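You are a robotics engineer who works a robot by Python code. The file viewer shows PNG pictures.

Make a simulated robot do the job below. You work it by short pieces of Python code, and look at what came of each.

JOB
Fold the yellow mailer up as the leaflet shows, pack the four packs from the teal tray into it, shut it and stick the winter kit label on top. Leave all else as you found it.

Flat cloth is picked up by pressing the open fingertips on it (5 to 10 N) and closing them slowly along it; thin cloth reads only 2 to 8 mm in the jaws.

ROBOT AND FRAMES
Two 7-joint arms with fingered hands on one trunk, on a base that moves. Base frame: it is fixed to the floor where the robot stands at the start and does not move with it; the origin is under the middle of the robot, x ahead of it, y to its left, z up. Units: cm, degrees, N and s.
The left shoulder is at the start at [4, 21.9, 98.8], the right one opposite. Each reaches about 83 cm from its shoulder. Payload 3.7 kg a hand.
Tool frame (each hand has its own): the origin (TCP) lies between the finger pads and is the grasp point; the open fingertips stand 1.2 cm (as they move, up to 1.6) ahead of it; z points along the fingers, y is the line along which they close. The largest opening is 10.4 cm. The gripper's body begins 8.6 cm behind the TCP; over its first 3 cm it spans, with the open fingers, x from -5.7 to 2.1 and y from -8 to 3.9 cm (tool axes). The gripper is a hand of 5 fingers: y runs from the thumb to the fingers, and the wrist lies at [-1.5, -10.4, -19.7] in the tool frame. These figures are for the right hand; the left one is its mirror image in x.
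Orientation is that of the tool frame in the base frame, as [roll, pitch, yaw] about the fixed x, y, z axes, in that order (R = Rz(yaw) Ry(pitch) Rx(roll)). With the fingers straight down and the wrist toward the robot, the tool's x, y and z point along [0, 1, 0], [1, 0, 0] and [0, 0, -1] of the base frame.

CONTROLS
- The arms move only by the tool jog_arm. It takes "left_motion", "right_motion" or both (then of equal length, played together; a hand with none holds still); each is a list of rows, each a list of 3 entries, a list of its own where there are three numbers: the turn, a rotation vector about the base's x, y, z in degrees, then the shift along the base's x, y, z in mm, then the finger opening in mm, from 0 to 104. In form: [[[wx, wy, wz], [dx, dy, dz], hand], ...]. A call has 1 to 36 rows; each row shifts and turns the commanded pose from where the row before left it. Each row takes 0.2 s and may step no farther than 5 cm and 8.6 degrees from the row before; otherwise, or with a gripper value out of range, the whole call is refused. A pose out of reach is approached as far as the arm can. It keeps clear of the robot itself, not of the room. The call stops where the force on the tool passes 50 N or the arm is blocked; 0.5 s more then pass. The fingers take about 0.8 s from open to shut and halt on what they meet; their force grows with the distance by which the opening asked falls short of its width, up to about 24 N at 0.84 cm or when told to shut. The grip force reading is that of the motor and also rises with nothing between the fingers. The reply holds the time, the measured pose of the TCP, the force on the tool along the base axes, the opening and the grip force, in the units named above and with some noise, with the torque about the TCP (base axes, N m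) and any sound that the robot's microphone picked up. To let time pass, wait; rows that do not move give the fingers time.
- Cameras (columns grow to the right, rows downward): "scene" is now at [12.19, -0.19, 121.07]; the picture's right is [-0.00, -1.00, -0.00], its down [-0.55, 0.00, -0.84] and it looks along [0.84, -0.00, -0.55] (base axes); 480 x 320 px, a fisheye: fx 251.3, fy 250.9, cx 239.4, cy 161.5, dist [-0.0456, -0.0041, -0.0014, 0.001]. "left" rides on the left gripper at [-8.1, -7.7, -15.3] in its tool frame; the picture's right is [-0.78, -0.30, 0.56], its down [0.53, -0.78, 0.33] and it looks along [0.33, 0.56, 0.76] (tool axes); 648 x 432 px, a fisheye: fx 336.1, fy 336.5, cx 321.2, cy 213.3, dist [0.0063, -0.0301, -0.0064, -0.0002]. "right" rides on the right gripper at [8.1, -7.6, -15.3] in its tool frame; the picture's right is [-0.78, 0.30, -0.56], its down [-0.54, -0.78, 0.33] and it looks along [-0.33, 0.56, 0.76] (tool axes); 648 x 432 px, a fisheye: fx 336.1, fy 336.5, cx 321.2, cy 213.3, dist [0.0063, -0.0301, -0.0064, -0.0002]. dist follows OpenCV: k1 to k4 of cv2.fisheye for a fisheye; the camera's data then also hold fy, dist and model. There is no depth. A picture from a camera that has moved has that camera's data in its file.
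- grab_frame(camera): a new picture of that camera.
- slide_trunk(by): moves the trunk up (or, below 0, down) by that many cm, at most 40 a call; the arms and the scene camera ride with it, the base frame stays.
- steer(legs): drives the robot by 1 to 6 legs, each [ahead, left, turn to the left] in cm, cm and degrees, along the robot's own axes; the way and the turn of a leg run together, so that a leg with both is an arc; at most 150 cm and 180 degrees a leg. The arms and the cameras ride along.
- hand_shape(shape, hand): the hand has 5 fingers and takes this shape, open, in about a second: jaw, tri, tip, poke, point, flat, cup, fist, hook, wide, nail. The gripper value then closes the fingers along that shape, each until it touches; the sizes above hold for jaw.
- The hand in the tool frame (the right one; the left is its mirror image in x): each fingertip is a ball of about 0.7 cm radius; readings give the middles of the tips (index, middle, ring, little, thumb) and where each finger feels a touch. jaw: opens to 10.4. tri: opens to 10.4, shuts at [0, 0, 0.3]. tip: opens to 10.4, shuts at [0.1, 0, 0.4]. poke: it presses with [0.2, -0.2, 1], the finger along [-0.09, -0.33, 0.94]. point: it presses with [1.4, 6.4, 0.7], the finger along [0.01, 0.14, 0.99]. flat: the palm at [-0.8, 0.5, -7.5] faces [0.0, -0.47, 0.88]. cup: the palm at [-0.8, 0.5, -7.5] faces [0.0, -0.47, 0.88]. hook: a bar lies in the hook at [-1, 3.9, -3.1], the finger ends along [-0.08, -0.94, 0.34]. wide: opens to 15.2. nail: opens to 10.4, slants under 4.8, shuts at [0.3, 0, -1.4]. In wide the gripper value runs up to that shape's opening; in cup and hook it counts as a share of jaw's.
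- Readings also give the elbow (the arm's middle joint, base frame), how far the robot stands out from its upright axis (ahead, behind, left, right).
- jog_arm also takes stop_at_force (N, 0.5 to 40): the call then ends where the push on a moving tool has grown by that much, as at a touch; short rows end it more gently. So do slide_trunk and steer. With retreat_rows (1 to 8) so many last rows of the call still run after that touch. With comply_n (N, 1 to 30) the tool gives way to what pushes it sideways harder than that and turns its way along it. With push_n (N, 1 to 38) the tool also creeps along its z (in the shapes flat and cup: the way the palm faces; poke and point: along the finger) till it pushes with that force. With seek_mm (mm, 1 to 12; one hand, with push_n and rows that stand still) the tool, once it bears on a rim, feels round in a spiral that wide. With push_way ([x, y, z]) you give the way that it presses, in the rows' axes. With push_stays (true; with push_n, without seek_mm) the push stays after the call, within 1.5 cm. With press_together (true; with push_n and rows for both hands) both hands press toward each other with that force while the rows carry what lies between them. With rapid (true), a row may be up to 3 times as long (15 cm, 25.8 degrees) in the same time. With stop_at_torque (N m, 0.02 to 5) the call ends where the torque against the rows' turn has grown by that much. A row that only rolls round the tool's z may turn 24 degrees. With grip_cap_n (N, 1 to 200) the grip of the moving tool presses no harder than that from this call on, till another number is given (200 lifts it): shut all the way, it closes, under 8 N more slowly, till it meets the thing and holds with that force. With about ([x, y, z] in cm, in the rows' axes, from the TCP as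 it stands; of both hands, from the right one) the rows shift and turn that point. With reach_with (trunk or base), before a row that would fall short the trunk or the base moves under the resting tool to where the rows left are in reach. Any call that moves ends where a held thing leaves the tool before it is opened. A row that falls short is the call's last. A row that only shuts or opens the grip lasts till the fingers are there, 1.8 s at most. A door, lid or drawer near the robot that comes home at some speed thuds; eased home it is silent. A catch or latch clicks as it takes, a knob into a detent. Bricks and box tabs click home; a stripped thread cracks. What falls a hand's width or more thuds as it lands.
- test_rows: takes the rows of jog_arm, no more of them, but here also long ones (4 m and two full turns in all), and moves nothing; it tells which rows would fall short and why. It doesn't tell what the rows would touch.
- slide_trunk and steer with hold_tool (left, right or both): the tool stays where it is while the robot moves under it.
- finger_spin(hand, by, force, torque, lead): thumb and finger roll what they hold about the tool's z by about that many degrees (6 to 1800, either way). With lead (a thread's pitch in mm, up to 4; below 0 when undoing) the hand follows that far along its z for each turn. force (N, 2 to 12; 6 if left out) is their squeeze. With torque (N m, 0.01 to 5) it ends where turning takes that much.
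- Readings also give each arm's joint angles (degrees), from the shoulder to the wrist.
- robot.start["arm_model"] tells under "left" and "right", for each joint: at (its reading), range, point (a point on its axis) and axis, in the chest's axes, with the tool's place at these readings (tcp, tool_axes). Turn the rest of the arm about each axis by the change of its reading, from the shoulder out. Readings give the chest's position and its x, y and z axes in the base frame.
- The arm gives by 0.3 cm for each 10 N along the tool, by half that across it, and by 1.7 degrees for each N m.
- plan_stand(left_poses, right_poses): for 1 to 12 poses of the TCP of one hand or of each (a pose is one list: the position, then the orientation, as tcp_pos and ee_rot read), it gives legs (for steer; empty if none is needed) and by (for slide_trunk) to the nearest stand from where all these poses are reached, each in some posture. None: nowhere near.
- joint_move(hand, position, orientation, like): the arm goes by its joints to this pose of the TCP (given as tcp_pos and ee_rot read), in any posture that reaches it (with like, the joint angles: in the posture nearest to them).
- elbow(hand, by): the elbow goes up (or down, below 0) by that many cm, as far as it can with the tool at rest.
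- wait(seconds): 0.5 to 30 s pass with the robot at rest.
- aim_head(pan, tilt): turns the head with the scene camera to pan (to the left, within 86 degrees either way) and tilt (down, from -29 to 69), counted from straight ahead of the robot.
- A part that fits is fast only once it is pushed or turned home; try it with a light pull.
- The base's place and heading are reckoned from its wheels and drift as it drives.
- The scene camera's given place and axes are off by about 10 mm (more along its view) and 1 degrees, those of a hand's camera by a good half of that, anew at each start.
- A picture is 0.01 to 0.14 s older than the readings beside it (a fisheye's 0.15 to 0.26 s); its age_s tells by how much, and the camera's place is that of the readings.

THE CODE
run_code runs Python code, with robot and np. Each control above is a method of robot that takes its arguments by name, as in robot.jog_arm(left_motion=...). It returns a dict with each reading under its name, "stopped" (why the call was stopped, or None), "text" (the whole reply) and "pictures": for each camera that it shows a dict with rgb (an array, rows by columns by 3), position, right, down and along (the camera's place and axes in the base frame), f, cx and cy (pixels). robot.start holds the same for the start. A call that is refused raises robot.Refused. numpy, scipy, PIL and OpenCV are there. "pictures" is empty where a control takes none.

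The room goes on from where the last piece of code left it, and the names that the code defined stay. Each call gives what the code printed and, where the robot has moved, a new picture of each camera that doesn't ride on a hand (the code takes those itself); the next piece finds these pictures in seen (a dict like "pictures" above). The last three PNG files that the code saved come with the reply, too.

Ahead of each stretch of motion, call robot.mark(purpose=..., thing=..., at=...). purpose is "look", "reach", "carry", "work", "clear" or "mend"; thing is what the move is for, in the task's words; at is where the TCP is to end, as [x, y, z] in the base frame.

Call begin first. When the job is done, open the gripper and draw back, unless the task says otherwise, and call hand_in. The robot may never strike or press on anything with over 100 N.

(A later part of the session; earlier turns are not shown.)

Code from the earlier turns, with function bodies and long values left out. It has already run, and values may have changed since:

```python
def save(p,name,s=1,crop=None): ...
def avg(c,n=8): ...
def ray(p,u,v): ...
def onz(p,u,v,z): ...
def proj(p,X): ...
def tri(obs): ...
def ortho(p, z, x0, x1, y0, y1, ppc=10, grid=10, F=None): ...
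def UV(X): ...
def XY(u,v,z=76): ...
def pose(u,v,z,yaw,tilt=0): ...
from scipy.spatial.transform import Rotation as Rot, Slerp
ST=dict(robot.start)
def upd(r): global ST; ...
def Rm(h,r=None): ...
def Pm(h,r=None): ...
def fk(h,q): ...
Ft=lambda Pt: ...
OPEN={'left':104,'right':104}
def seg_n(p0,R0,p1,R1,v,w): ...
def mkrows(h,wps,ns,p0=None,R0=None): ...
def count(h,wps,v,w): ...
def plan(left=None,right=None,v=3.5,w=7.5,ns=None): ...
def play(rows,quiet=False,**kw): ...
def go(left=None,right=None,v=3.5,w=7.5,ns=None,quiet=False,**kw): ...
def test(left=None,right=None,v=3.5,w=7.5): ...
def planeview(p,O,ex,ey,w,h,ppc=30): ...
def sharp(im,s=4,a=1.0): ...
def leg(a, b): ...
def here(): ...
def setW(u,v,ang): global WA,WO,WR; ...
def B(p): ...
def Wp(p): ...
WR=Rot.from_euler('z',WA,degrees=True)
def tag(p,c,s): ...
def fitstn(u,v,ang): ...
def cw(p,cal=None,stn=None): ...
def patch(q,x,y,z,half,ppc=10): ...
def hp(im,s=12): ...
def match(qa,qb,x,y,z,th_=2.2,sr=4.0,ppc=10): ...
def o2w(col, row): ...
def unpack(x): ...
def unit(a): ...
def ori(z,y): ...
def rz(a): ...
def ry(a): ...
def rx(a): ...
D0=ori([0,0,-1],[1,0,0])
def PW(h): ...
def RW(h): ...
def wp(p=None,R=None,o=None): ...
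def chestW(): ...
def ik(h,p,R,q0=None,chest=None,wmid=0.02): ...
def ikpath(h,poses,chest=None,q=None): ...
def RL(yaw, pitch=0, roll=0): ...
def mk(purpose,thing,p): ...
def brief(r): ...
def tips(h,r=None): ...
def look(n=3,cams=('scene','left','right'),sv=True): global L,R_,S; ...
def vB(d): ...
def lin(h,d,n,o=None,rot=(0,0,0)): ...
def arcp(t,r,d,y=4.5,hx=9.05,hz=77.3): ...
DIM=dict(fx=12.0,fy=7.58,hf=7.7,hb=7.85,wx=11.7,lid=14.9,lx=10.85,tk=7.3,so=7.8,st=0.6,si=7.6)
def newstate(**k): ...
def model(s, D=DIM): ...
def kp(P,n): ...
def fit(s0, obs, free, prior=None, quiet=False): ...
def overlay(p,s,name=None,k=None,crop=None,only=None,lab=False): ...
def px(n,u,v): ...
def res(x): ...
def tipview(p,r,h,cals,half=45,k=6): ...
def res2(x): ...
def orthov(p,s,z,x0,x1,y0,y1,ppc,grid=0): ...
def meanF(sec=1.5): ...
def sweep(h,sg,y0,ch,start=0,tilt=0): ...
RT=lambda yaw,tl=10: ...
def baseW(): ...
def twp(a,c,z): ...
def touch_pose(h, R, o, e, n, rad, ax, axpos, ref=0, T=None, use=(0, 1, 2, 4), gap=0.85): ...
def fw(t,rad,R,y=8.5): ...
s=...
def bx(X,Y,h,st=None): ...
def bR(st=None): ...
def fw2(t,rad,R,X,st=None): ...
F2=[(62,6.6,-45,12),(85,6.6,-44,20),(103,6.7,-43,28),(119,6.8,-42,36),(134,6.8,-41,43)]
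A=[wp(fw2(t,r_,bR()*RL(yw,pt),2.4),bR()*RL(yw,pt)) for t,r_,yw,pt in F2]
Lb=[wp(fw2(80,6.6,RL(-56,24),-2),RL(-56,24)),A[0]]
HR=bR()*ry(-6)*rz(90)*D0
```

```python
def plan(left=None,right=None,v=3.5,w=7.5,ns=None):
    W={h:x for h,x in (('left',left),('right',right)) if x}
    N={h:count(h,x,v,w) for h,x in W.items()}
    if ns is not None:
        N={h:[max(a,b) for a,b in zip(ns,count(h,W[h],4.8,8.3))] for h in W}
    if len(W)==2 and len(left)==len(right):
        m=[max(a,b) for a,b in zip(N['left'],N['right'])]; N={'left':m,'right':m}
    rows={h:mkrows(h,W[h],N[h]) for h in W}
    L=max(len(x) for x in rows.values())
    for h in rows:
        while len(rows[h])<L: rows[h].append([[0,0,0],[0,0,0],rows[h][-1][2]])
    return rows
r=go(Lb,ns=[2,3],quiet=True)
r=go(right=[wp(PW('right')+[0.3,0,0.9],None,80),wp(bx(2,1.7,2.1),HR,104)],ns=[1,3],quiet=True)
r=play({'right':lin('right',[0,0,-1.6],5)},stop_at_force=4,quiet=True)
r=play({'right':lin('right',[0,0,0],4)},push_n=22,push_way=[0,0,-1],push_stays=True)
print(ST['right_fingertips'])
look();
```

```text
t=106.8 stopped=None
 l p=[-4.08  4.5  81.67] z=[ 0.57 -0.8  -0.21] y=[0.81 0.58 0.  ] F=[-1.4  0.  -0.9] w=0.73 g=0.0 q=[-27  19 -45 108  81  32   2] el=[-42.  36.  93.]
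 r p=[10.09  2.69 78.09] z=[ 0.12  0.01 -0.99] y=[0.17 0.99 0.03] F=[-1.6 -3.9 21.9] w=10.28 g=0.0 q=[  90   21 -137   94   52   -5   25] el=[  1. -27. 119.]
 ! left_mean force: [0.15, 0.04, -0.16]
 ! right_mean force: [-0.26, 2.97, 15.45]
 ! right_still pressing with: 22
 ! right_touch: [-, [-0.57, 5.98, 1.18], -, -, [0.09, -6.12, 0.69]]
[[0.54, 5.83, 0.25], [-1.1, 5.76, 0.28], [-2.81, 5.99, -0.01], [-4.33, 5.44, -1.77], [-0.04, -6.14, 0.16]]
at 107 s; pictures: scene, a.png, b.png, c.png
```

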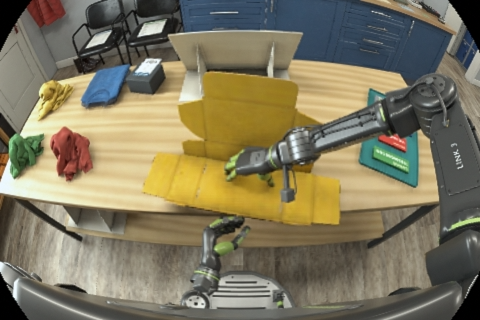

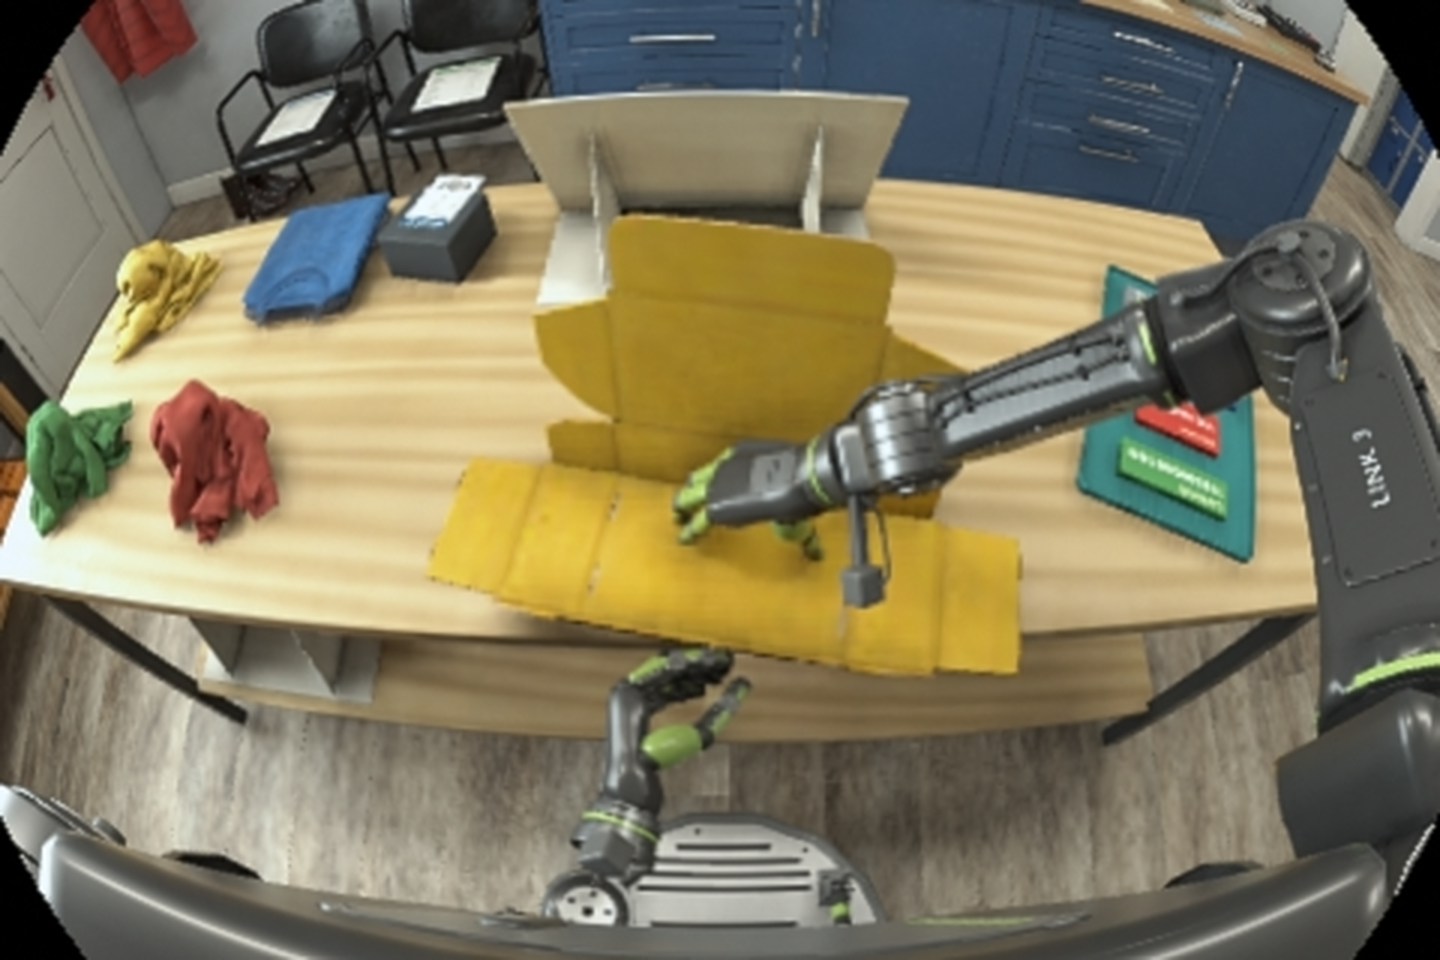

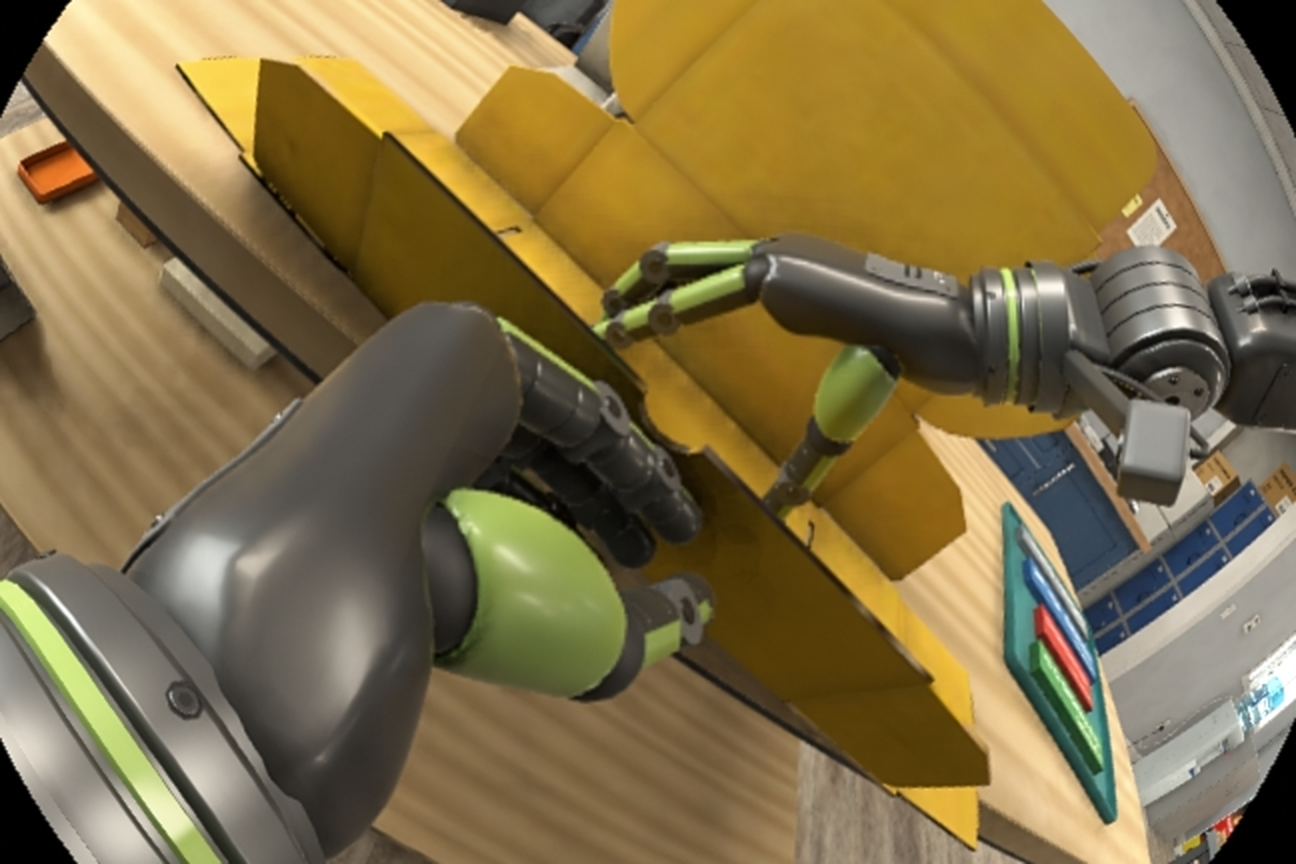

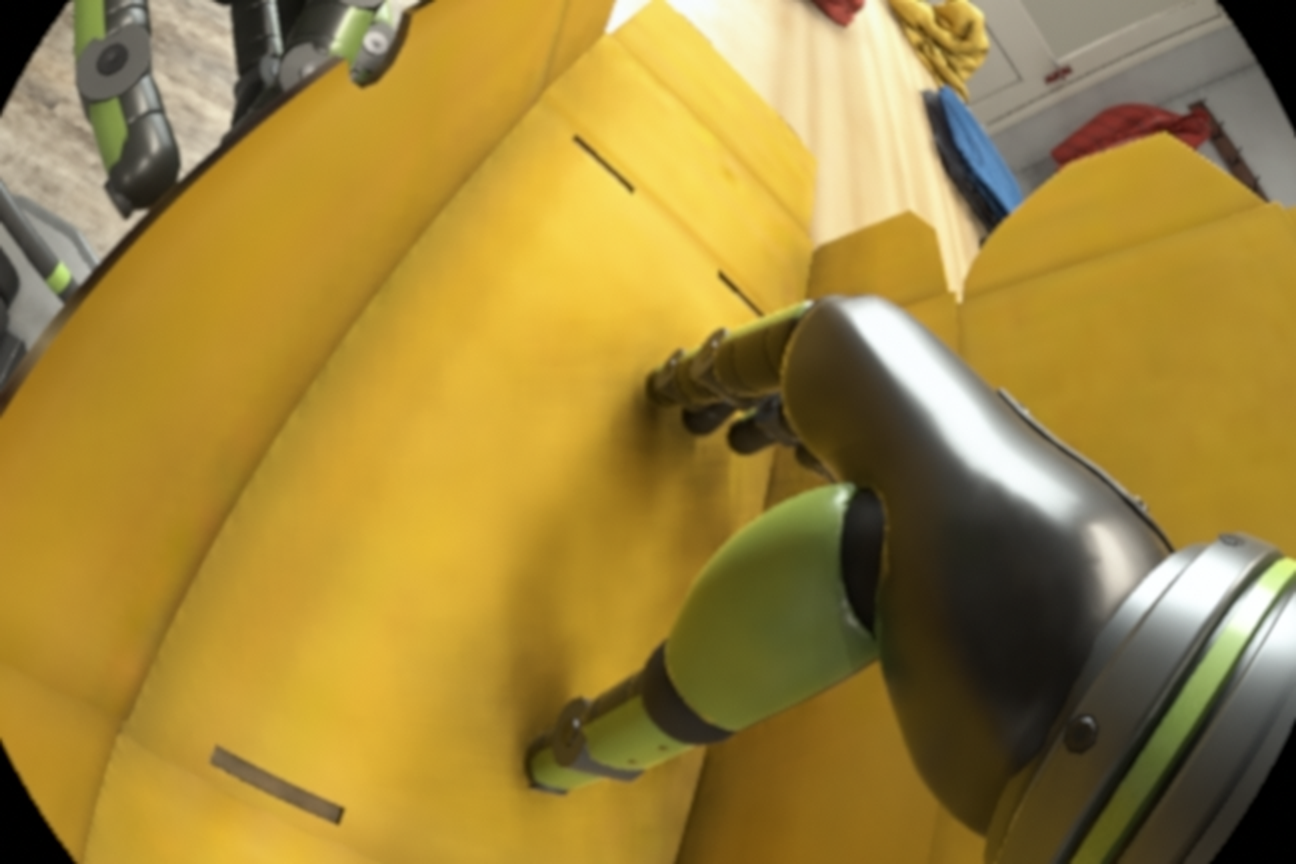

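```python
mk('work','yellow mailer: crease the front wall past upright',Wp(A[-1][0]))
r=go(A[1:],ns=[2,2,2,3])
look();
```

```text
t=109.1 stopped=None
 l p=[ 3.04  3.04 82.81] z=[ 0.46 -0.57 -0.68] y=[ 0.78  0.63 -0.01] F=[-4.6  0.6  2.5] w=0.78 g=0.0 q=[-10   8 -48 118 139  63 -72] el=[-34.  30.  90.]
 r p=[ 9.99  2.51 78.1 ] z=[ 0.12  0.   -0.99] y=[0.17 0.99 0.02] F=[-2.2 -6.  22.3] w=9.67 g=0.1 q=[  90   21 -137   94   52   -5   25] el=[  1. -27. 120.]
 ! left_touch: [[-0.01, 1.27, 1.19], [1.22, 2.83, 0.1], -, -, -]
 ! right_still pressing with: 22
 ! right_touch: [-, [-0.69, 6.29, 1.09], -, -, [0.34, -6.35, 0.66]]
at 110 s; pictures: scene, a.png, b.png, c.png
```

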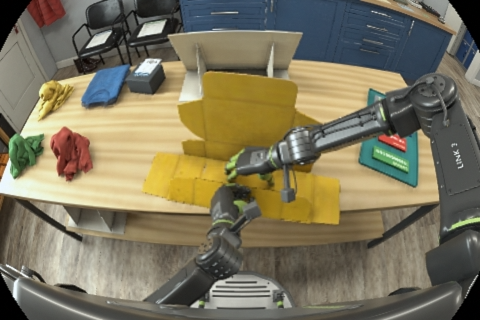

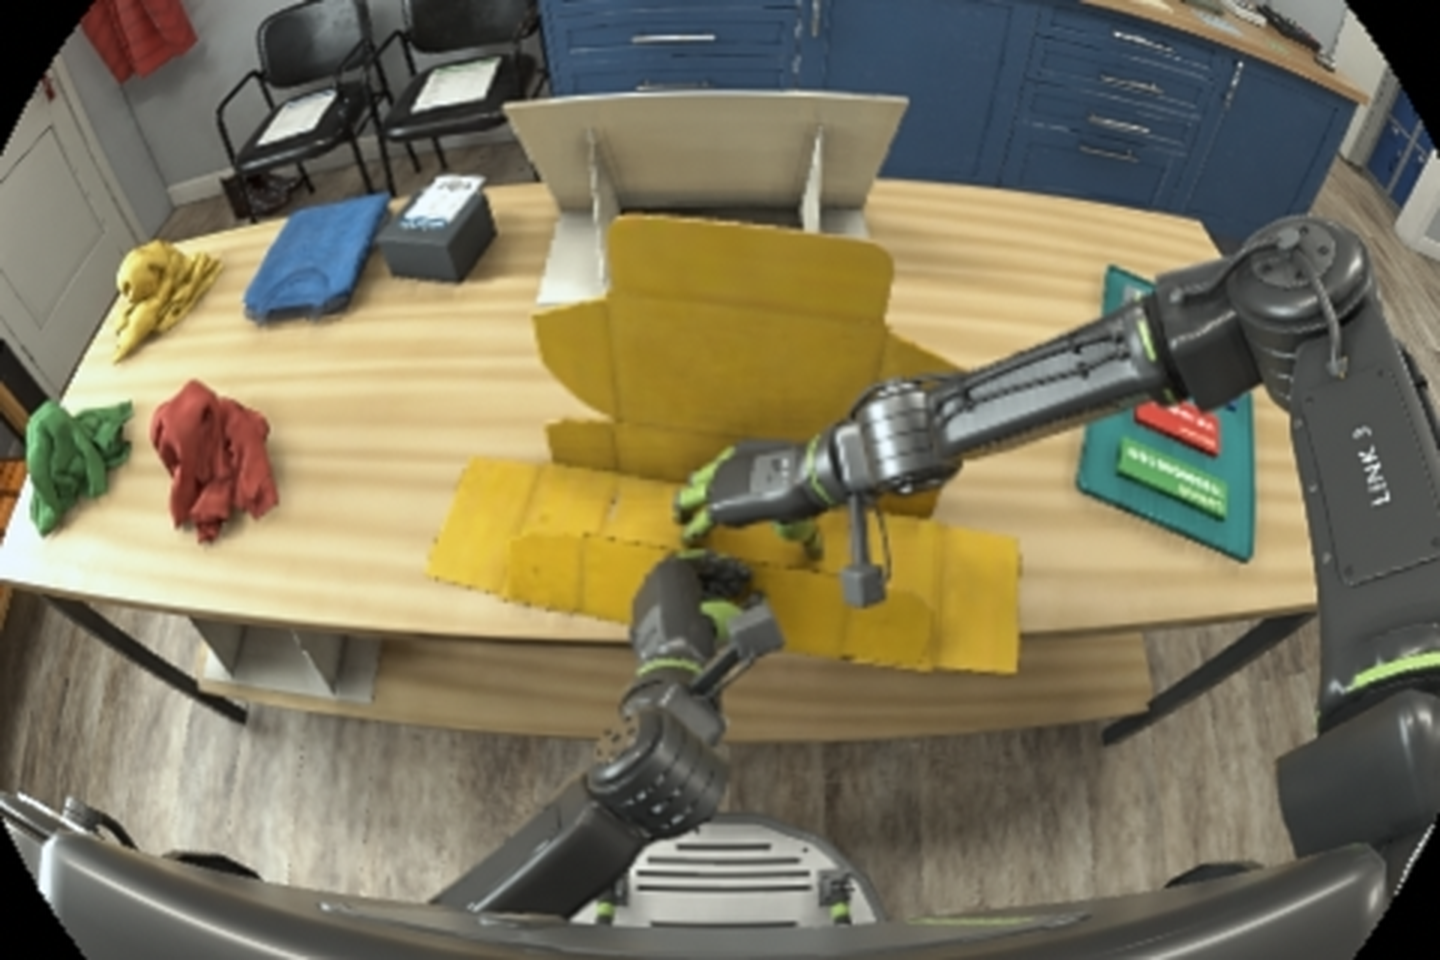

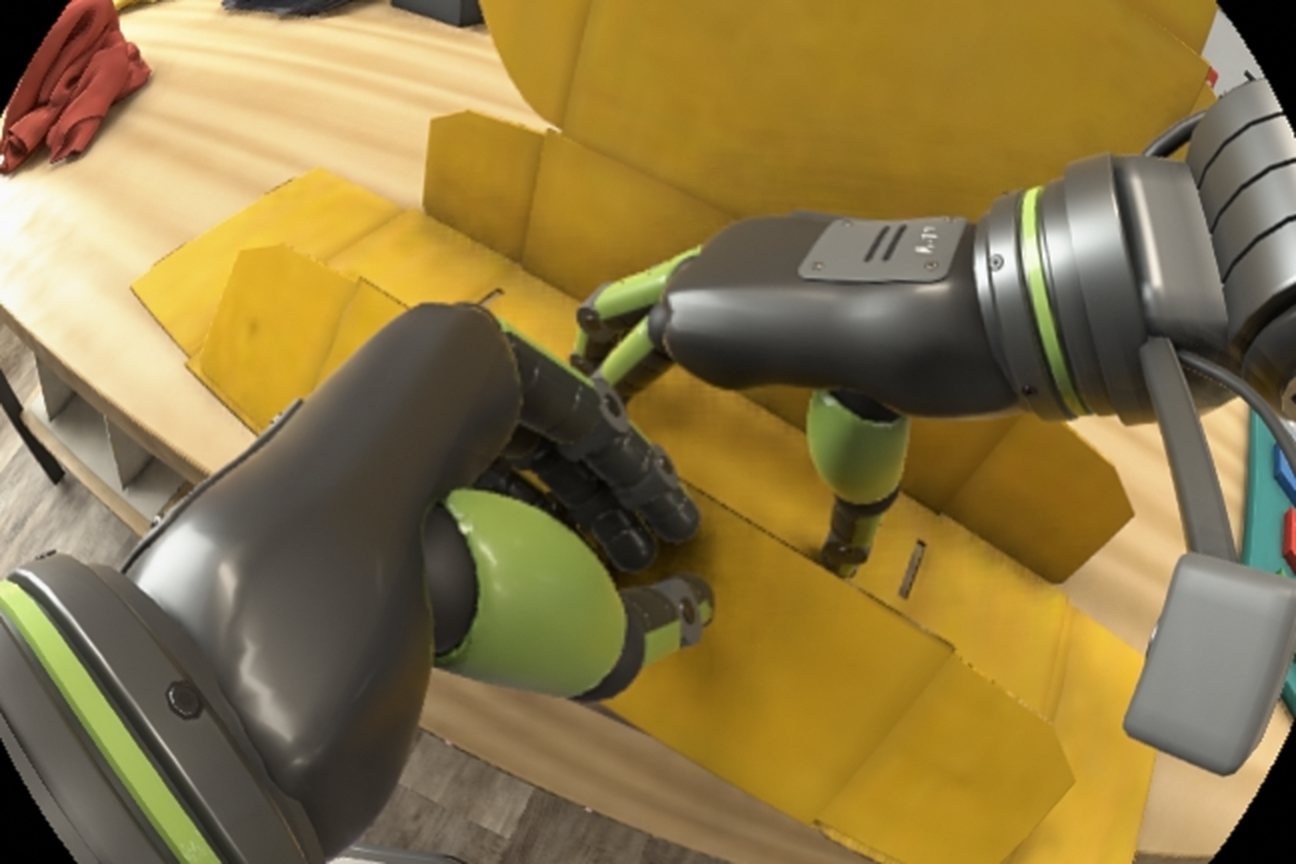

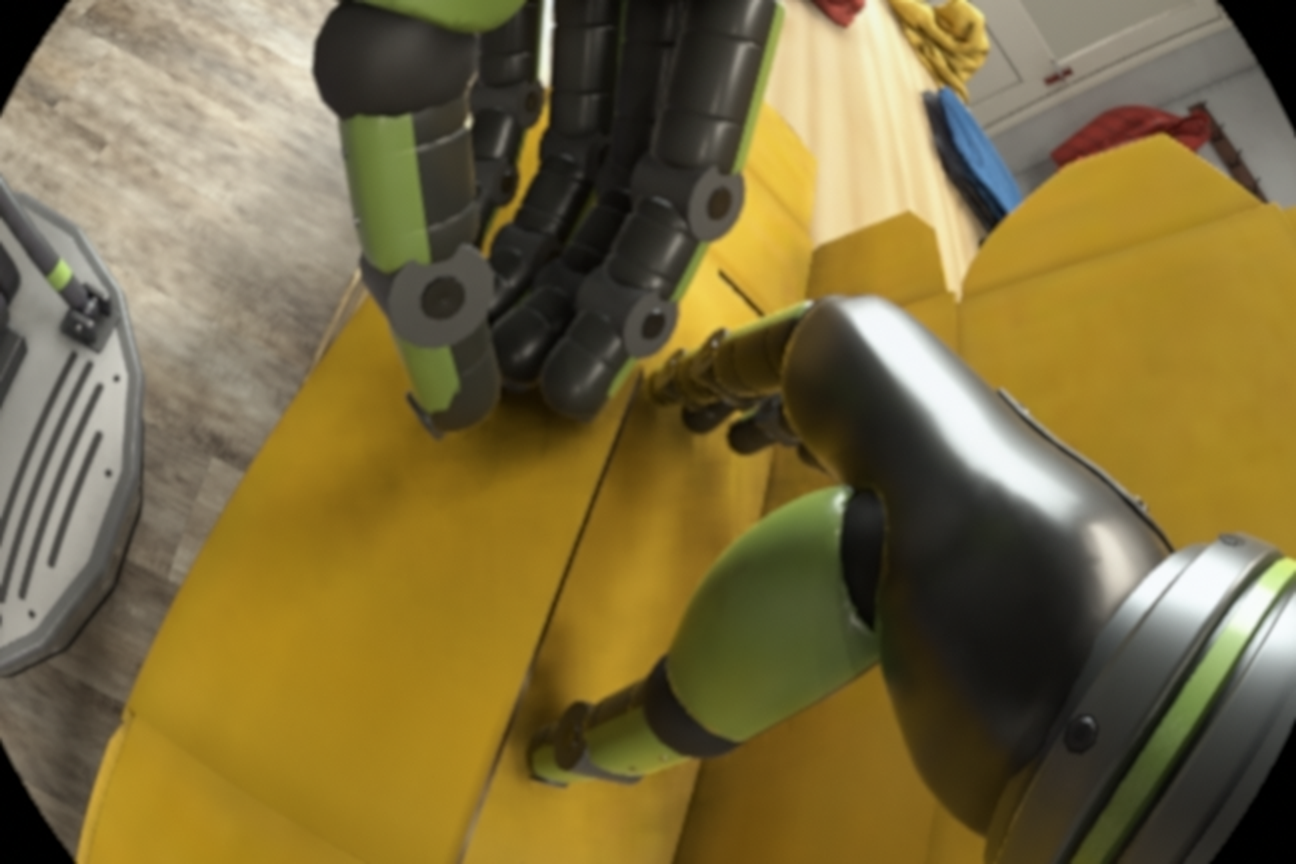

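```python
s=fit(dict(s,front=130),[(L,'sRB0',921,541),(L,'sRB1',904,596),(L,('siL',2),319,168),(L,('siL',1),131,288),(L,('eBL',2),430,119),(L,('eBL',3),467,110),(L,('eFL',2),240,250),(L,('eFL',3),286,245),(L,('front',1),360,279),(L,('front',2),954,649),(L,('eFR',2),1076,782),(L,('eFR',3),1055,728),(L,('eBR',2),1134,516),(L,('lid',2),1210,66),
 (R_,('dL',5),1165,134),(R_,('eBL',2),907,210),(R_,'sLB1',722,272),(S,('siL',1),428,573),(S,('siR',1),1018,673)],['x','y','yaw','back','lid','front'])
overlay(R_,s,'a.png');
```

```text
{'x': 8.5, 'y': 5.0, 'yaw': -100.2, 'back': 84.8, 'lid': -2.6, 'front': 131.3}
res [1.1 0.4 0.4 0.1 0.3 0.3 0.5 1.  0.2 0.6 0.3 0.5 0.9 0.9 0.3 1.7 0.5 0.8
 1. ]
at 110 s; pictures: a.png
```

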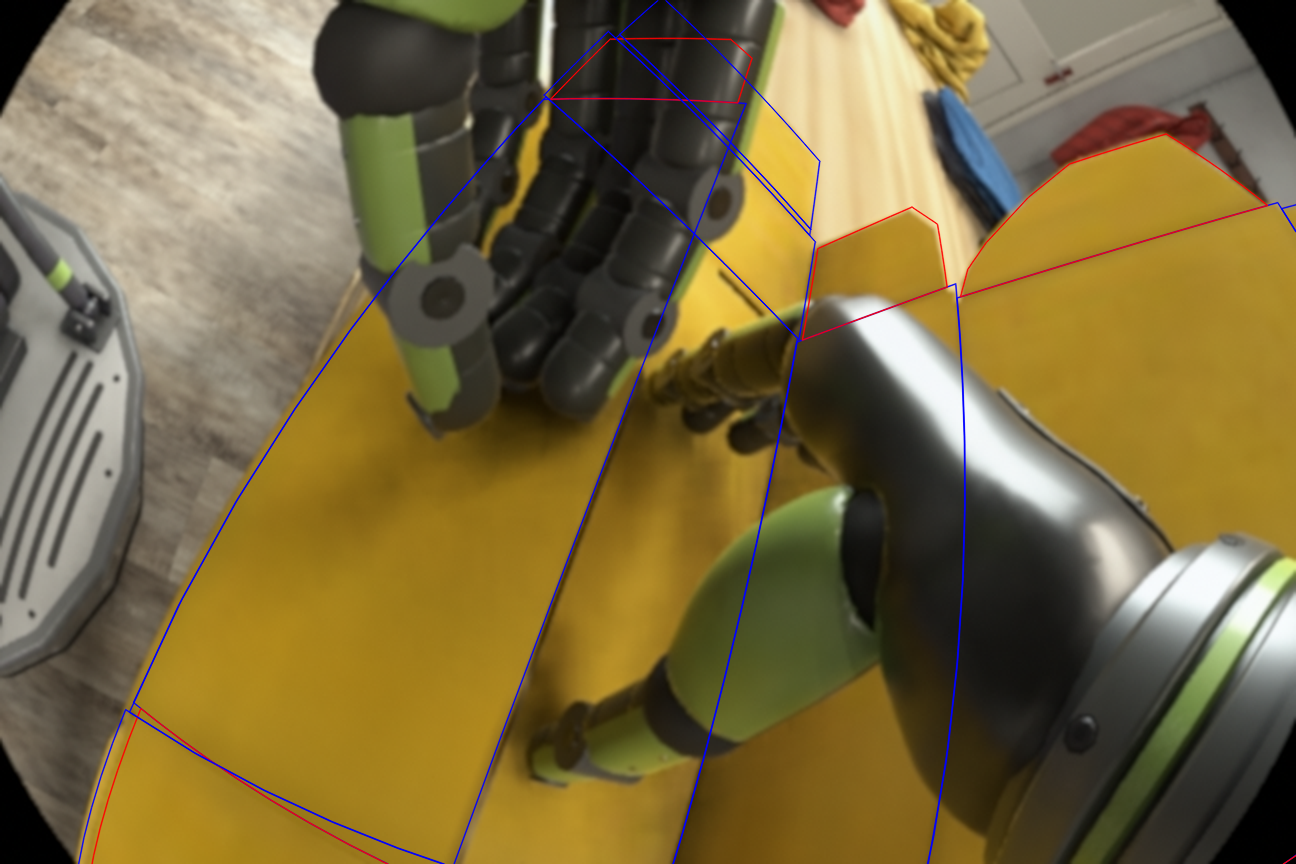

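```python
CMD={'left':None,'right':None}
def start(h): return CMD[h] if CMD[h] is not None else (Pm(h),Rm(h))
_mk=mkrows
def count(h,wps,v,w):
    p,R=start(h);ns=[]
    for p1,R1,o1 in wps:
        p1=p if p1 is None else np.array(p1,float); R1=R if R1 is None else R1
        ns.append(seg_n(p,R,p1,R1,v,w)); p,R=p1,R1
    return ns
def mkrows(h,wps,ns):
    p,R=start(h); return _mk(h,wps,ns,p,R)
def play(rows,quiet=False,**kw):
    L=len(next(iter(rows.values()))); k=int(np.ceil(L/36)); c=int(np.ceil(L/k))
    for i in range(0,L,c):
        st={h:start(h) for h in rows}
        r=upd(robot.jog_arm(**{h+'_motion':x[i:i+c] for h,x in rows.items()},**kw))
        for h,x in rows.items():
            OPEN[h]=x[i:i+c][-1][2]; p,R=st[h]
            for w_,d_,o_ in x[i:i+c]: p=p+np.array(d_)/10; R=Rot.from_rotvec(np.radians(w_))*R
            free=np.linalg.norm(r[h+'_ft_force'])<1.6 and not any(r.get(h+'_touch') or [])
            CMD[h]=None if (r['stopped'] or 'push_n' in kw or 'comply_n' in kw or free or 'out of reach' in r['text']) else (p,R)
        if r['stopped']: break
    if not quiet: brief(r)
    return r
CMD['left']=(A[-1][0]+[0,0,0],A[-1][1])
def earp(h,sx,sy,phi,rad,R,hh=6.2,lean=0.3,gap=0.85,st=None):
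    Rb=rz((st or s)['yaw']); t=np.radians(phi)
    e=Rb.apply([sx*np.cos(t),-sy*np.sin(t),0]); n=Rb.apply([sx*np.sin(t),sy*np.cos(t),0])
    return touch_pose(h,R,bx(sx*DIM['wx'],sy*(DIM['fy']+lean),0,st),e,n,rad,np.array([0,0,1.]),hh,gap=gap)
Rq=lambda yw,pt: bR()*RL(yw,pt)
A=[wp(fw2(138,6.8,Rq(-41,44),2.4),Rq(-41,44))]
r=go(A,ns=[2]); 
Bk=[wp(fw2(110,6.7,Rq(-42,38),2.4),Rq(-42,38)),wp(fw2(80,6.6,Rq(-42,32),2),Rq(-42,32)),wp(earp('left',-1,-1,0,5.8,Rq(-30,32),gap=2.2),Rq(-30,32))]
mk('reach','yellow mailer: front left ear',Wp(Bk[-1][0]))
r=go(Bk,ns=[2,2,6])
look();
```

```text
t=112.6 stopped=None
 l p=[ 3.25  2.89 82.61] z=[ 0.44 -0.57 -0.7 ] y=[ 0.78  0.62 -0.01] F=[-3.5  1.4  3.6] w=0.67 g=0.0 q=[-10   8 -48 118 140  64 -74] el=[-34.  30.  90.]
 r p=[10.07  2.61 78.21] z=[ 0.12 -0.   -0.99] y=[0.17 0.99 0.02] F=[-1.8 -6.8 23.7] w=9.64 g=0.0 q=[  90   21 -137   94   53   -5   25] el=[  1. -27. 119.]
 ! left_touch: [-, [1.57, 1.68, 0.92], -, -, -]
 ! right_still pressing with: 22
 ! right_touch: [[0.69, 5.79, 0.85], [-0.77, 6.12, 1.1], -, -, [0.38, -6.41, 0.68]]
t=115.9 stopped=None
 l p=[ 0.51 24.11 82.85] z=[ 0.65 -0.55 -0.53] y=[ 0.65  0.76 -0.  ] F=[ 0.8 -1.1  0. ] w=0.7 g=0.0 q=[-31  40 -28 128 131  45 -34] el=[-41.  46.  99.]
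 r p=[10.01  2.61 78.23] z=[ 0.12  0.01 -0.99] y=[0.17 0.99 0.02] F=[-1.4 -5.3 22.3] w=9.45 g=0.1 q=[  90   21 -137   95   52   -5   25] el=[  1. -27. 119.]
 ! right_still pressing with: 22
 ! right_touch: [-, [-0.72, 6.27, 1.19], -, -, [0.47, -6.63, 0.83]]
at 116 s; pictures: scene, a.png, b.png, c.png
```

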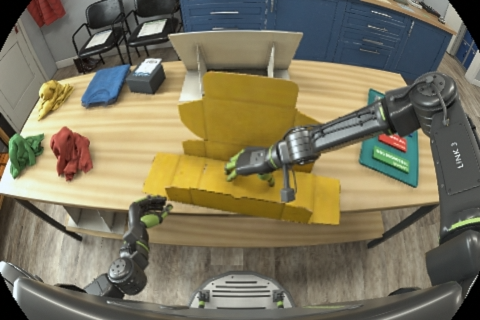

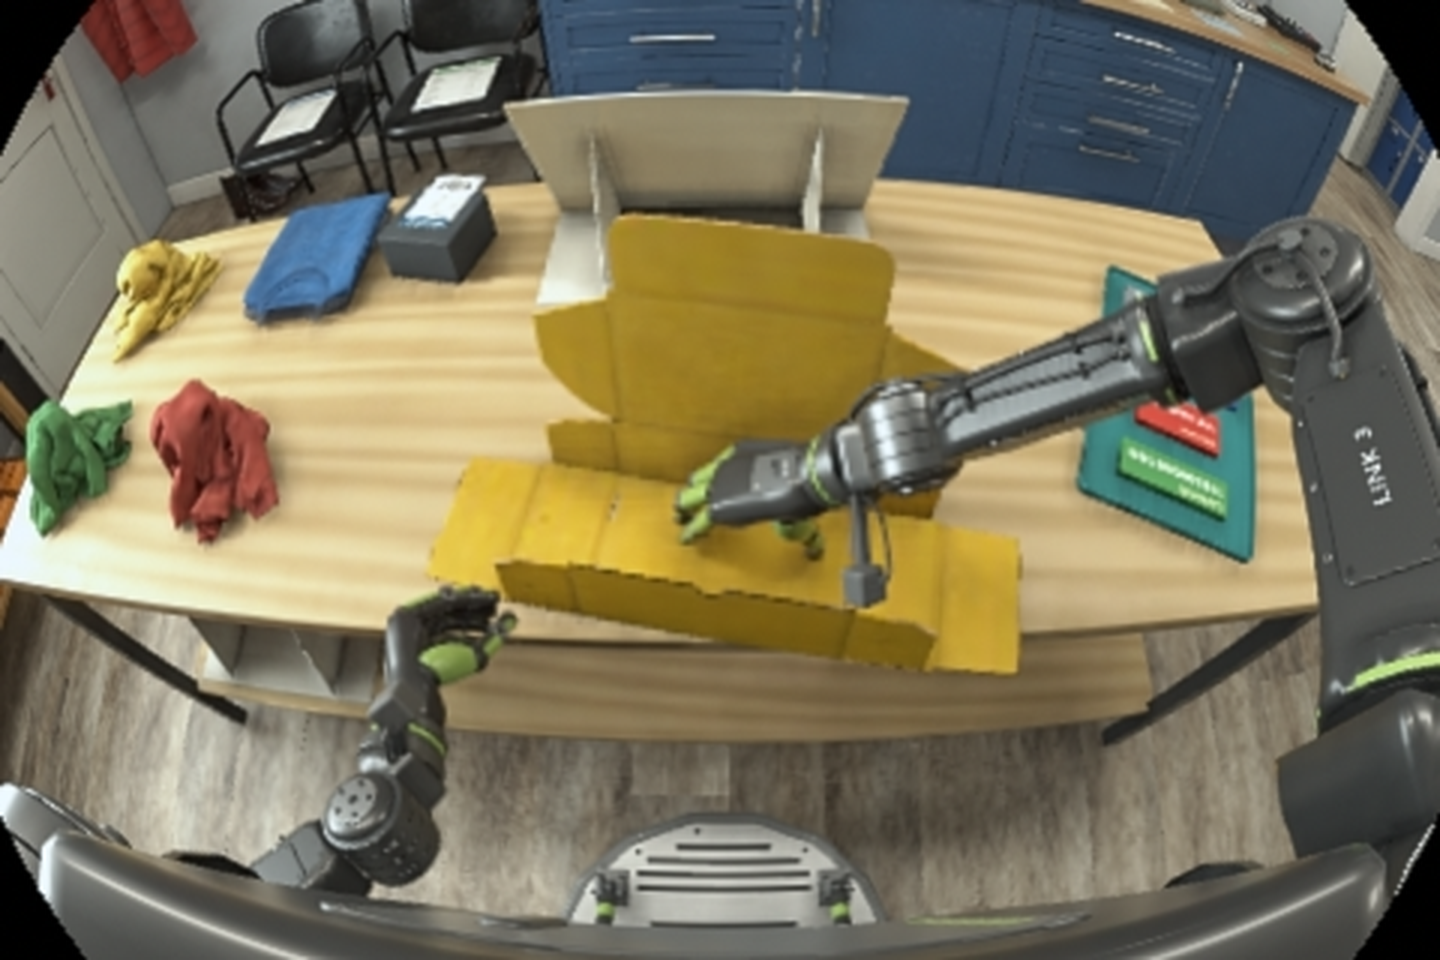

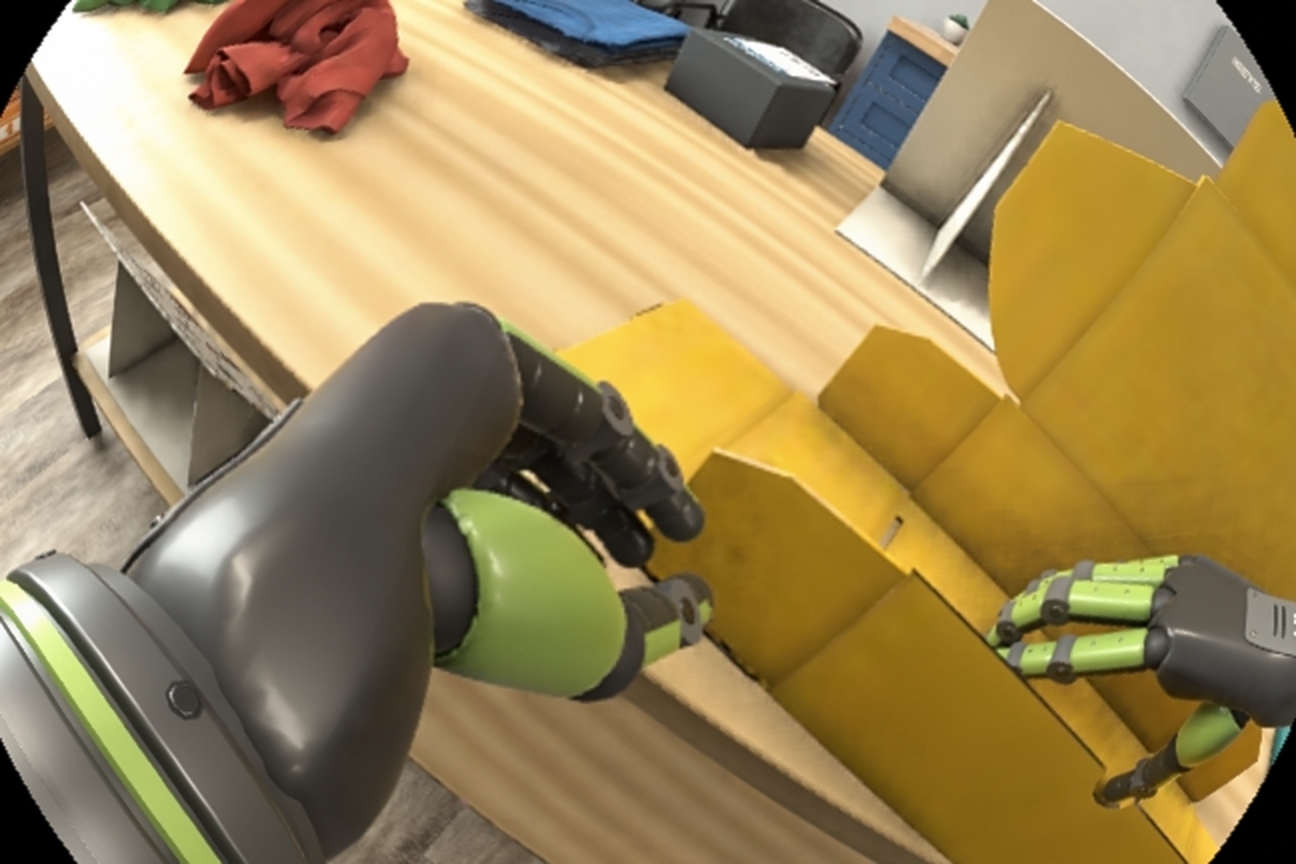

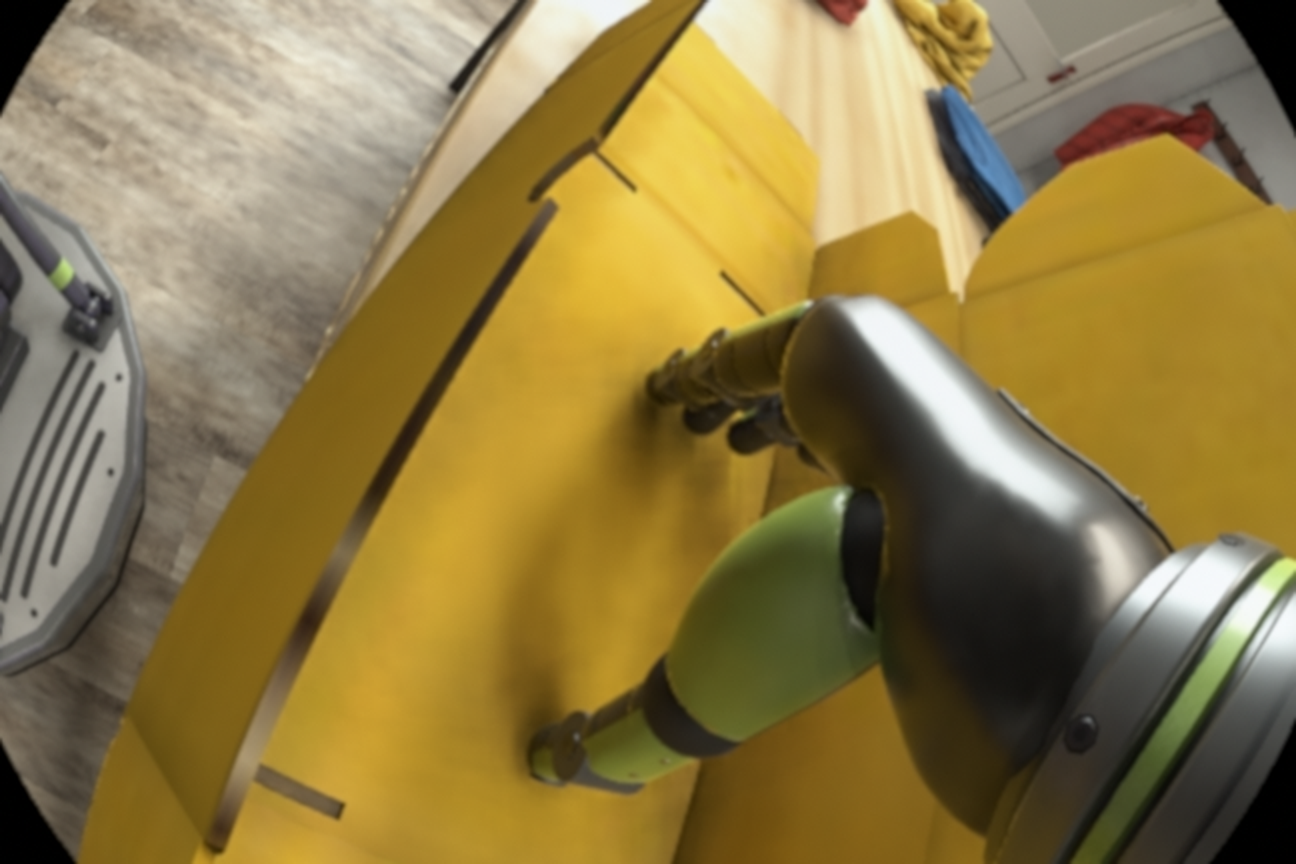

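```python
s=fit(dict(s,front=90),[(L,'sLB0',901,519),(L,'sLB1',882,546),(L,('siL',2),685,297),(L,('eBL',2),876,324),(L,('eBL',3),922,334),(L,('eFL',2),715,450),(L,('eFL',3),793,474),(L,('front',1),914,571),(L,('dL',5),1058,121),(L,('lid',1),1205,176),(L,('dL',4),995,207),
 (R_,('dL',5),1165,134),(R_,('eBL',2),910,210),(R_,'sLB1',722,272),(R_,'sLF1',636,190),(R_,'sRF1',342,812),(R_,('front',2),216,848),(S,('siL',1),428,573),(S,('siR',1),1018,673),(S,('eFL',2),497,563),(S,('eFR',2),936,631)],['x','y','yaw','back','lid','front'])
overlay(L,s,'a.png');
```

```text
{'x': 8.6, 'y': 5.0, 'yaw': -99.7, 'back': 87.8, 'lid': -8.2, 'front': 99.2}
res [1.3 0.9 0.2 0.5 1.9 0.6 0.5 0.6 1.7 1.3 1.  0.8 3.1 0.5 0.5 1.3 1.  1.1
 0.8 0.5 1.3]
at 116 s; pictures: a.png
```

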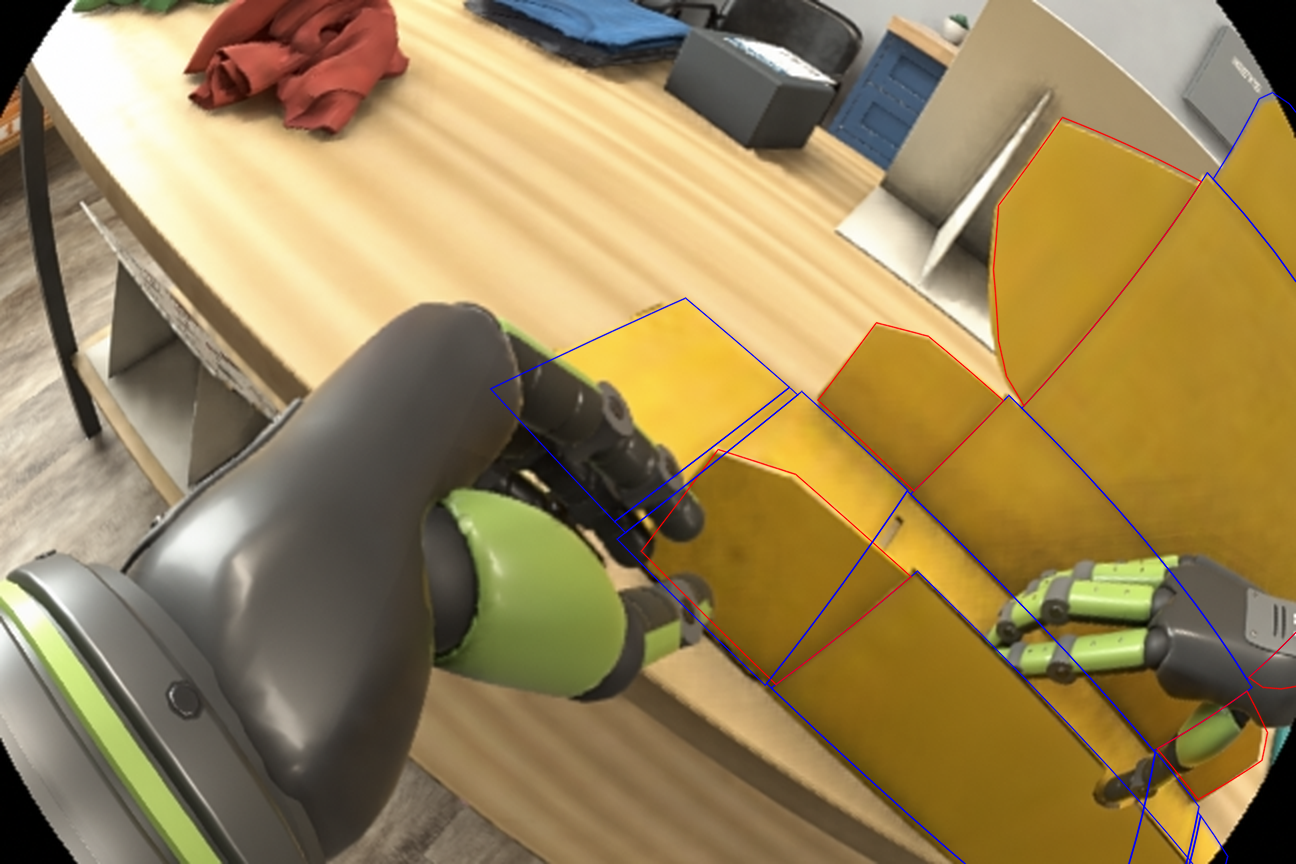

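```python
RD=bR()*RL(-75,72)
JT={}  # approximate tips for an opening
def jtips(h,o):
    sg=1 if h=='right' else -1; a=o/20
    return np.array([[.6*sg,a+.7,.4],[-1.1*sg,a+.7,.45],[-2.75*sg,a+.8,0],[-4.25*sg,a+.9,-1.4],[0,-a-.75,.25]])
def fwin(t,rad,R,X,o,gap=0.85):
    Rb=rz(s['yaw']); t=np.radians(t); e=Rb.apply([0,-np.cos(t),np.sin(t)]); n=-Rb.apply([0,-np.sin(t),-np.cos(t)])
    return touch_pose('left',R,bx(0,-DIM['fy'],0),e,n,rad,Rb.apply([1,0,0]),X,T=jtips('left',o),use=(0,1,2),gap=gap)
p1=fwin(99,6.3,RD,-8,50,gap=2.0)
A=[wp(PW('left')+[-1,-2,5],bR()*RL(-50,50),35),wp(p1+[0,0,4],RD,50),wp(p1,RD,50),wp(fwin(90,6.3,RD,-8,50),RD),wp(fwin(76,6.3,RD,-8,50),RD),wp(fwin(62,6.3,RD,-8,50),RD)]
for a in A: print(Wp(a[0]).round(1))
test(A)
mk('mend','yellow mailer: ease the front wall back to upright',Wp(A[-1][0]))
r=go(A,ns=[3,4,2,2,2,2])
r=go([wp(fwin(80,6.3,RD,-8,50),RD),wp(fwin(97,6.3,RD,-8,50,gap=1.4),RD)],ns=[2,2])
look();
```

```text
[-0.5 22.1 87.8]
[ 2.7 14.  87.2]
[ 2.7 14.  83.2]
[ 0.8 14.3 83.6]
[-0.6 14.5 83.9]
[-2.1 14.8 83.8]
left hand would fall short: row 5, 6, 7, 8, 9 (row 5: joint 4, 5 at its end (1 is at the shoulder); short by 1.5 cm and 5.0 degrees; another posture of the arm reaches the last pose; with reach_with the robot looks for a place from which the rows are in reach)
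left fingertips at the last pose, as now bent (base frame): [[123.6, 0.0, 83.7], [124.6, -1.5, 83.2], [125.6, -2.8, 83.0], [126.6, -4.3, 83.7], [125.9, 0.9, 83.6]]
t=121.2 stopped=None
 l p=[-0.37 21.59 87.94] z=[ 0.31 -0.55 -0.78] y=[0.87 0.49 0.  ] F=[ 1.3 -0.3  0.2] w=3.65 g=0.1 q=[ 28  69 -82 144 164  66 -42] el=[-23.  56. 109.]
 r p=[10.05  2.61 78.25] z=[ 0.12  0.   -0.99] y=[0.17 0.99 0.02] F=[-2.8 -5.7 22.2] w=9.49 g=0.0 q=[  90   21 -137   95   52   -5   25] el=[  1. -27. 119.]
 ! left hand out of reach, approached as far as the arm can: row 5 (row 5: joint 4, 5 at its end (1 is at the shoulder); short by 2.0 cm and 7.0 degrees)
 ! right_still pressing with: 22
 ! right_touch: [-, [-0.63, 6.2, 1.14], -, -, [0.45, -6.53, 0.77]]
t=122.1 stopped=None
 l p=[-0.32 21.24 87.63] z=[ 0.3  -0.54 -0.79] y=[0.88 0.48 0.  ] F=[0.1 0.2 0.3] w=4.82 g=0.0 q=[ 42  68 -96 143 164  67 -39] el=[-21.  56. 110.]
 r p=[10.02  2.62 78.22] z=[ 0.12  0.   -0.99] y=[0.16 0.99 0.02] F=[-2.5 -6.5 22.6] w=9.49 g=0.1 q=[  90   21 -137   95   52   -5   25] el=[  1. -27. 120.]
 ! left hand out of reach, approached as far as the arm can: row 1 (row 1: joint 4, 5 at its end (1 is at the shoulder); short by 1.7 cm and 6.0 degrees)
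 ! right_still pressing with: 22
 ! right_touch: [-, [-0.66, 6.23, 1.15], -, -, [0.44, -6.47, 0.8]]
at 123 s; pictures: scene, a.png, b.png, c.png
```

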